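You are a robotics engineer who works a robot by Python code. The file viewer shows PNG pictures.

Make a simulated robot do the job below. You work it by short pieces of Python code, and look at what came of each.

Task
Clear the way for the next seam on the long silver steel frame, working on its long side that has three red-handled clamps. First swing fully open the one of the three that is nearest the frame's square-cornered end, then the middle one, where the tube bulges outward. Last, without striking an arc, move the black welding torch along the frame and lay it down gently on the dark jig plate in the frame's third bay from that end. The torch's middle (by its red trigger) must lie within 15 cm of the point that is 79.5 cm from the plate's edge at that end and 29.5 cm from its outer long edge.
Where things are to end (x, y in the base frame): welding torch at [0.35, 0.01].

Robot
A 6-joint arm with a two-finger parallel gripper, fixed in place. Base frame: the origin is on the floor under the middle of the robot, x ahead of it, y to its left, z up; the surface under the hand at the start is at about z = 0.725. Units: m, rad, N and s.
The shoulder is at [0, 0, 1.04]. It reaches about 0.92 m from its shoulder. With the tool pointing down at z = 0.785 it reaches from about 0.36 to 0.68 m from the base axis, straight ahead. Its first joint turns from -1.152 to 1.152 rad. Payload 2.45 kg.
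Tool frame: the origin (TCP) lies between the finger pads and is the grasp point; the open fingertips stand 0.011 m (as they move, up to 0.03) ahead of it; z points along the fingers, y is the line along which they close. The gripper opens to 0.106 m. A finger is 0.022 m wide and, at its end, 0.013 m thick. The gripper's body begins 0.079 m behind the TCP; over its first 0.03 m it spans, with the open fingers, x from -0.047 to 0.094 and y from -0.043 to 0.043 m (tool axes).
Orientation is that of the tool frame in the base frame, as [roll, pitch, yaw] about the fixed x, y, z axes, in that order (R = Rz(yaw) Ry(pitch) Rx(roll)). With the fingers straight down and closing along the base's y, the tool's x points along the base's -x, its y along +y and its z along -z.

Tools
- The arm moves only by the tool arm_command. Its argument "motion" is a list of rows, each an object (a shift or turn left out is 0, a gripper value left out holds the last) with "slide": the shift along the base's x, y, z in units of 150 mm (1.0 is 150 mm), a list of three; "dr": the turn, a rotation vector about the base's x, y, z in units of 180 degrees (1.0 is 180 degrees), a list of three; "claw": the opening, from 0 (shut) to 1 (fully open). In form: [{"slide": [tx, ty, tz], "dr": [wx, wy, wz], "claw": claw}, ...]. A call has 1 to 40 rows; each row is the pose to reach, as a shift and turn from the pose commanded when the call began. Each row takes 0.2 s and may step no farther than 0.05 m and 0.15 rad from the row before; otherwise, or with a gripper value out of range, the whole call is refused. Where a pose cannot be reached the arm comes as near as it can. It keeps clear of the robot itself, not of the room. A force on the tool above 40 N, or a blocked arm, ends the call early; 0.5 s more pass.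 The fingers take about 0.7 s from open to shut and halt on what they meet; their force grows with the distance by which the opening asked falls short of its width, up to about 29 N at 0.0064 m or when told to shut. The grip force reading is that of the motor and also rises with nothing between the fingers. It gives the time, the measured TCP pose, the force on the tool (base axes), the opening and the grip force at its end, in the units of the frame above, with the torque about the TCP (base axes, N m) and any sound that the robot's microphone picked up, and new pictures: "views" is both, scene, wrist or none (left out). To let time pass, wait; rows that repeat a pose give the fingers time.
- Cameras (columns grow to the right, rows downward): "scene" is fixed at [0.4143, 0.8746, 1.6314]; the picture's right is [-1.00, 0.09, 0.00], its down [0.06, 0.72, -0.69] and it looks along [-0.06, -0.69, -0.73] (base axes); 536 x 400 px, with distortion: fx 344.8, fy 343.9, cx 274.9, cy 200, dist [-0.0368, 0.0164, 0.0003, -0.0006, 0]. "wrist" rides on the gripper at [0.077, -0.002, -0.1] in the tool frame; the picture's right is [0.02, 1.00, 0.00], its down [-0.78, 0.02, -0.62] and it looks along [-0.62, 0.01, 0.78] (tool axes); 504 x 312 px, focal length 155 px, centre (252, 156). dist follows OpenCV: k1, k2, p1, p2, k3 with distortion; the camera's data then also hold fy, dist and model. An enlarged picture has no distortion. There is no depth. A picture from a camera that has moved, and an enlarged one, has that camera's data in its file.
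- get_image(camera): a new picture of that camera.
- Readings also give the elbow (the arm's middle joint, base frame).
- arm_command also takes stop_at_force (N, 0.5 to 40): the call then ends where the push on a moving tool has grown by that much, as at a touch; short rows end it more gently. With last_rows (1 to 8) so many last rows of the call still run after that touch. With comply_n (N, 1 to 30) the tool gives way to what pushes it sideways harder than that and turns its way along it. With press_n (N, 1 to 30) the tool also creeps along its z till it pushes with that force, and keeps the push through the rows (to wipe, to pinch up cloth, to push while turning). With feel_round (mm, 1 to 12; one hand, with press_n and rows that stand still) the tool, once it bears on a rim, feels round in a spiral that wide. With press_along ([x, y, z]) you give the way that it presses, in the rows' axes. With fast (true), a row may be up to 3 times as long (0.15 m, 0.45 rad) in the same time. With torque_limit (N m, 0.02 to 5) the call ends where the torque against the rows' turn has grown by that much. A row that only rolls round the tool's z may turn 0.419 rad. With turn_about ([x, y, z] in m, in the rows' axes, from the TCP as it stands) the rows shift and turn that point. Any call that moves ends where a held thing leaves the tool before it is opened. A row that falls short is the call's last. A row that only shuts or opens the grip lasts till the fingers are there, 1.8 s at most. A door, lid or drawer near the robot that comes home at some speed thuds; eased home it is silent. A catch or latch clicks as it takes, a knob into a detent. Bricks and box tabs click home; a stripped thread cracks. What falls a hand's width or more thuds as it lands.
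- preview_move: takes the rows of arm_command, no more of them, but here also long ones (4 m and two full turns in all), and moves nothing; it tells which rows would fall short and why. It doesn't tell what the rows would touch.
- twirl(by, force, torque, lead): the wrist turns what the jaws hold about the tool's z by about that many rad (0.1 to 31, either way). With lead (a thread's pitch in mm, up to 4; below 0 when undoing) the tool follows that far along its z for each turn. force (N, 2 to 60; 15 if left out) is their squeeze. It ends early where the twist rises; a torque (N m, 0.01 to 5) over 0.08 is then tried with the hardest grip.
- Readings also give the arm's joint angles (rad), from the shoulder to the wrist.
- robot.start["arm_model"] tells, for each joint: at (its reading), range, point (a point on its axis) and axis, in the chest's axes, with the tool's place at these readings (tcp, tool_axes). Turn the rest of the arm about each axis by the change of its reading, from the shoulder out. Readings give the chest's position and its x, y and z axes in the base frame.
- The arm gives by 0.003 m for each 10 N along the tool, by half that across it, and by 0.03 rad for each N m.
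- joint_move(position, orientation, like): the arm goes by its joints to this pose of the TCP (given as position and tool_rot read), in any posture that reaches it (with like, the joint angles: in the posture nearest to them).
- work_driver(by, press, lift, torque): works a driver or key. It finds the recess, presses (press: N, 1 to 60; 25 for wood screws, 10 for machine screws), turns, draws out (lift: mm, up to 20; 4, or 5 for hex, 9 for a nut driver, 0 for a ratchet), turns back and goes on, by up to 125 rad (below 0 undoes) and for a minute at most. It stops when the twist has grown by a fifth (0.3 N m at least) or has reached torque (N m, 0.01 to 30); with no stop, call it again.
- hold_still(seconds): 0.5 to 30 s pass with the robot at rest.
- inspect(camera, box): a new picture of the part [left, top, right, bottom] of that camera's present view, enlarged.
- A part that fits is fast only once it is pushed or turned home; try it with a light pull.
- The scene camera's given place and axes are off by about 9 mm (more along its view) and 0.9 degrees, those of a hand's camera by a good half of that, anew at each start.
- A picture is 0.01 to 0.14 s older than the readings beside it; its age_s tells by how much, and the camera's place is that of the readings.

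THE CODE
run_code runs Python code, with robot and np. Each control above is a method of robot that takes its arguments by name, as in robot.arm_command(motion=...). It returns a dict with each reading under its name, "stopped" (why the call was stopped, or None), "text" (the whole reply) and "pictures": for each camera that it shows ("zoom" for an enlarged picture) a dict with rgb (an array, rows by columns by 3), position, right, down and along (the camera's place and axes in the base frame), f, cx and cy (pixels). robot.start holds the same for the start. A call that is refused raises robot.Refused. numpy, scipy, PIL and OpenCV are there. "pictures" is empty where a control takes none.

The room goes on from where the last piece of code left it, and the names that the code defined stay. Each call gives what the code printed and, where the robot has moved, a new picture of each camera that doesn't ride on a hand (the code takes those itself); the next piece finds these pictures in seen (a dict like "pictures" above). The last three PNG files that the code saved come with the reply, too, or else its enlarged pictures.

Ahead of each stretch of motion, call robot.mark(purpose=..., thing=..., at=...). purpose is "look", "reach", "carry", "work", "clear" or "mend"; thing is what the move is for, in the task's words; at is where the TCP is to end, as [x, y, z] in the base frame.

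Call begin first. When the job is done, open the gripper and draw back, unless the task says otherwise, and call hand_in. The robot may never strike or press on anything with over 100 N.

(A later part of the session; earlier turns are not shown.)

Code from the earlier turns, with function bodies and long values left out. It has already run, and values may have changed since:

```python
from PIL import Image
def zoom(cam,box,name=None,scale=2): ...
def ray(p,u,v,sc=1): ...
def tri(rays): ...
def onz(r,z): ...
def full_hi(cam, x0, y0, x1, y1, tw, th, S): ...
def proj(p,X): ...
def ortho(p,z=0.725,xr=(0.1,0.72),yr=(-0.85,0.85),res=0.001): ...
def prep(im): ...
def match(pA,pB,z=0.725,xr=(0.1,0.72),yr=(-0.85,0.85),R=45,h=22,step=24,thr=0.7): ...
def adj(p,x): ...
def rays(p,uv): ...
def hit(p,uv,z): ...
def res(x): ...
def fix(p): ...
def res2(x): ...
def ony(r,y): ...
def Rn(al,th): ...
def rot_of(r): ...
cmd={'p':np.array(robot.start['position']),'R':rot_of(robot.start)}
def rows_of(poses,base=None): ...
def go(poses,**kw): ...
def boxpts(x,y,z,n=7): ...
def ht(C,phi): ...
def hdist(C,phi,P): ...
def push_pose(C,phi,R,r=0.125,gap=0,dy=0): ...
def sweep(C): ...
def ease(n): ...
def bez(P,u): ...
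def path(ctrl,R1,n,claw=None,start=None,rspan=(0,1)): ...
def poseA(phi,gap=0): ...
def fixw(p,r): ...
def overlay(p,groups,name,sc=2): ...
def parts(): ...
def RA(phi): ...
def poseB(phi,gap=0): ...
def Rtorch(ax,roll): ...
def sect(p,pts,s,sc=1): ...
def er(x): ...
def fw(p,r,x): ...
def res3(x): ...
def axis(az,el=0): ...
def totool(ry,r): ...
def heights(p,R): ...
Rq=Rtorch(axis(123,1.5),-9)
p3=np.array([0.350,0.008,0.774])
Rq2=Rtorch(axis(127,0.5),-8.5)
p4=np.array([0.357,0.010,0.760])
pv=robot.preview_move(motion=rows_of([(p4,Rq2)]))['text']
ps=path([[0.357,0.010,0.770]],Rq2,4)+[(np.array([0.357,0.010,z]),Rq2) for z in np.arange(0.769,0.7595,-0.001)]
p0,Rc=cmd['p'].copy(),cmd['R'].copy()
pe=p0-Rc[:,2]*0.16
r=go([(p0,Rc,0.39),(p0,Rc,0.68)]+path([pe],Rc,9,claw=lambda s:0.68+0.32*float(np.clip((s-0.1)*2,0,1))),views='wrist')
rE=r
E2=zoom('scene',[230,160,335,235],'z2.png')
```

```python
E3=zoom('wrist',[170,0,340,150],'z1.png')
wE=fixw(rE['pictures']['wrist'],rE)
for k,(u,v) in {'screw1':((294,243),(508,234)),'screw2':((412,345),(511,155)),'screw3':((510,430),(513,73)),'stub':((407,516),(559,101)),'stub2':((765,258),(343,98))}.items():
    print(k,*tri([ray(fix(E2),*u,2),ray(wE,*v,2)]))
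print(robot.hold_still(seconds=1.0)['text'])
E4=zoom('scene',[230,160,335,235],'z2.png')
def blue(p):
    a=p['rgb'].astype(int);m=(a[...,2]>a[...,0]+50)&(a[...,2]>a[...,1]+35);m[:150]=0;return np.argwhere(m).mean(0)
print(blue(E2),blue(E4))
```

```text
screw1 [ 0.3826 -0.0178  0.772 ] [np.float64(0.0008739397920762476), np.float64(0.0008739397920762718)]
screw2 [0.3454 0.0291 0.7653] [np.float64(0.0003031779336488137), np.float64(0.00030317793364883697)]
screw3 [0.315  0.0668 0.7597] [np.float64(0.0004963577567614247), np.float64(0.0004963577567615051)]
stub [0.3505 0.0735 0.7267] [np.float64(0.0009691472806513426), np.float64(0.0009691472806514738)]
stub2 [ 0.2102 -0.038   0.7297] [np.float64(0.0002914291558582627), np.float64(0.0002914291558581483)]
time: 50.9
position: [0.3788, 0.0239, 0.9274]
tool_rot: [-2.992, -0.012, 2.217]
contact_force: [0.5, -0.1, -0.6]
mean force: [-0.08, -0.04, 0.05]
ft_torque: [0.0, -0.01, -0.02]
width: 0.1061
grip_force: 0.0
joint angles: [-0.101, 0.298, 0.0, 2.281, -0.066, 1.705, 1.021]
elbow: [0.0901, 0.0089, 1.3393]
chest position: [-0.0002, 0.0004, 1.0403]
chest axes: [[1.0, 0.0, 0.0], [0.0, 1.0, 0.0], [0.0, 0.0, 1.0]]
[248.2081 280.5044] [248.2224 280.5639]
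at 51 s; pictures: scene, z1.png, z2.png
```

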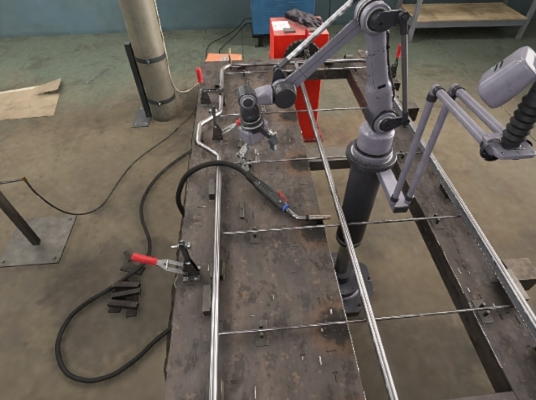

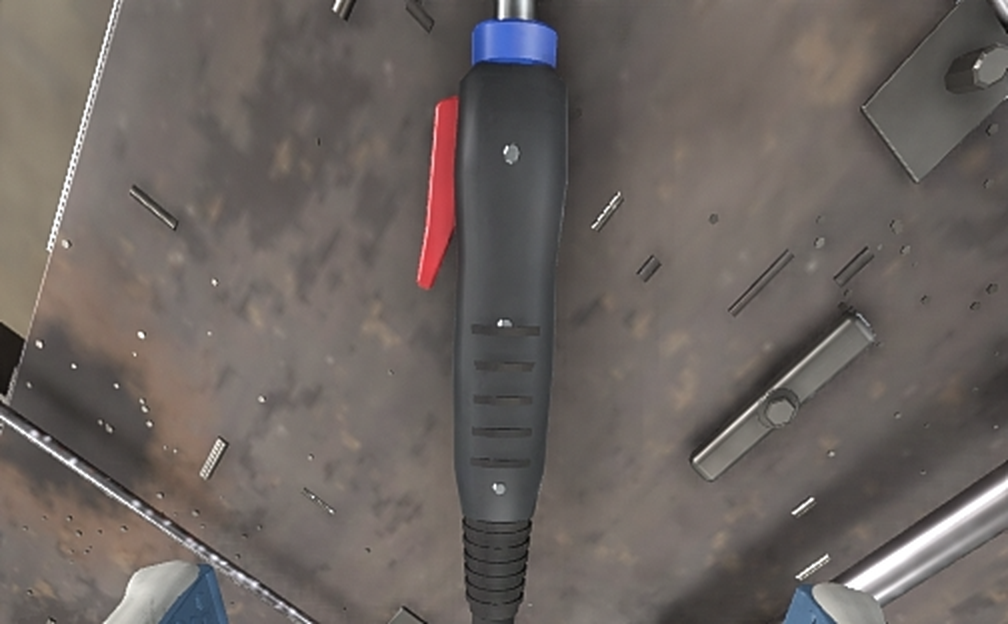

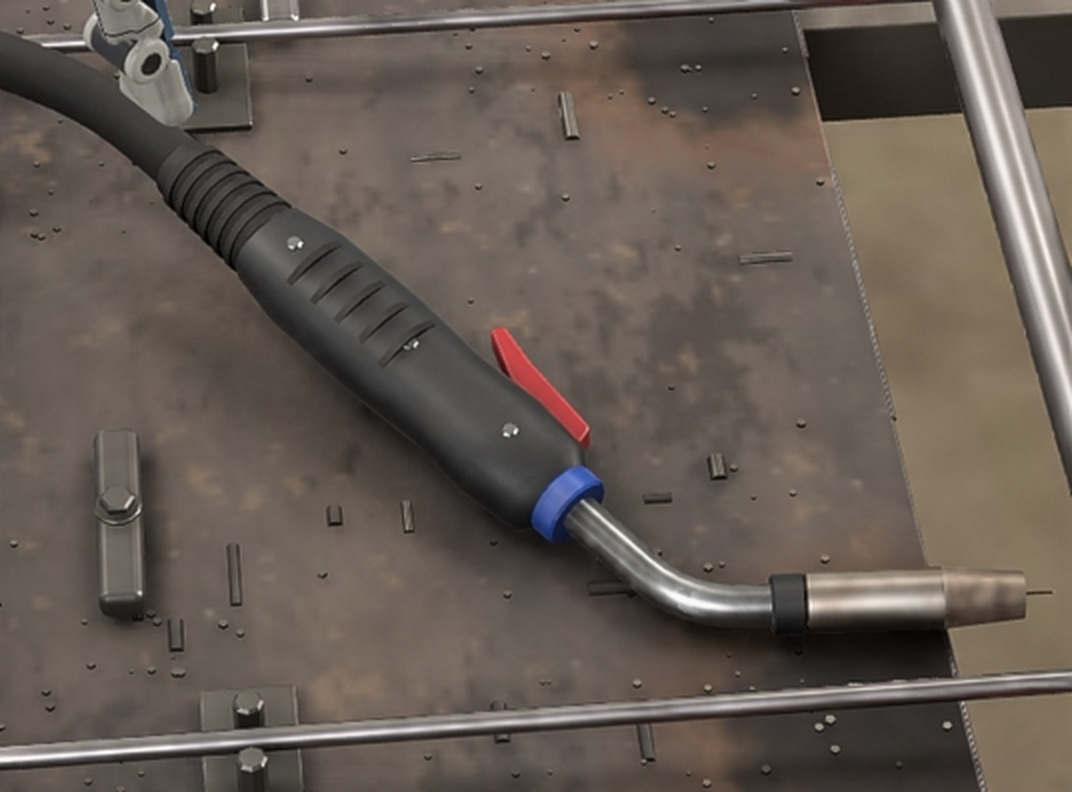

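Request:
hand_in()

```text
Handed in.
```

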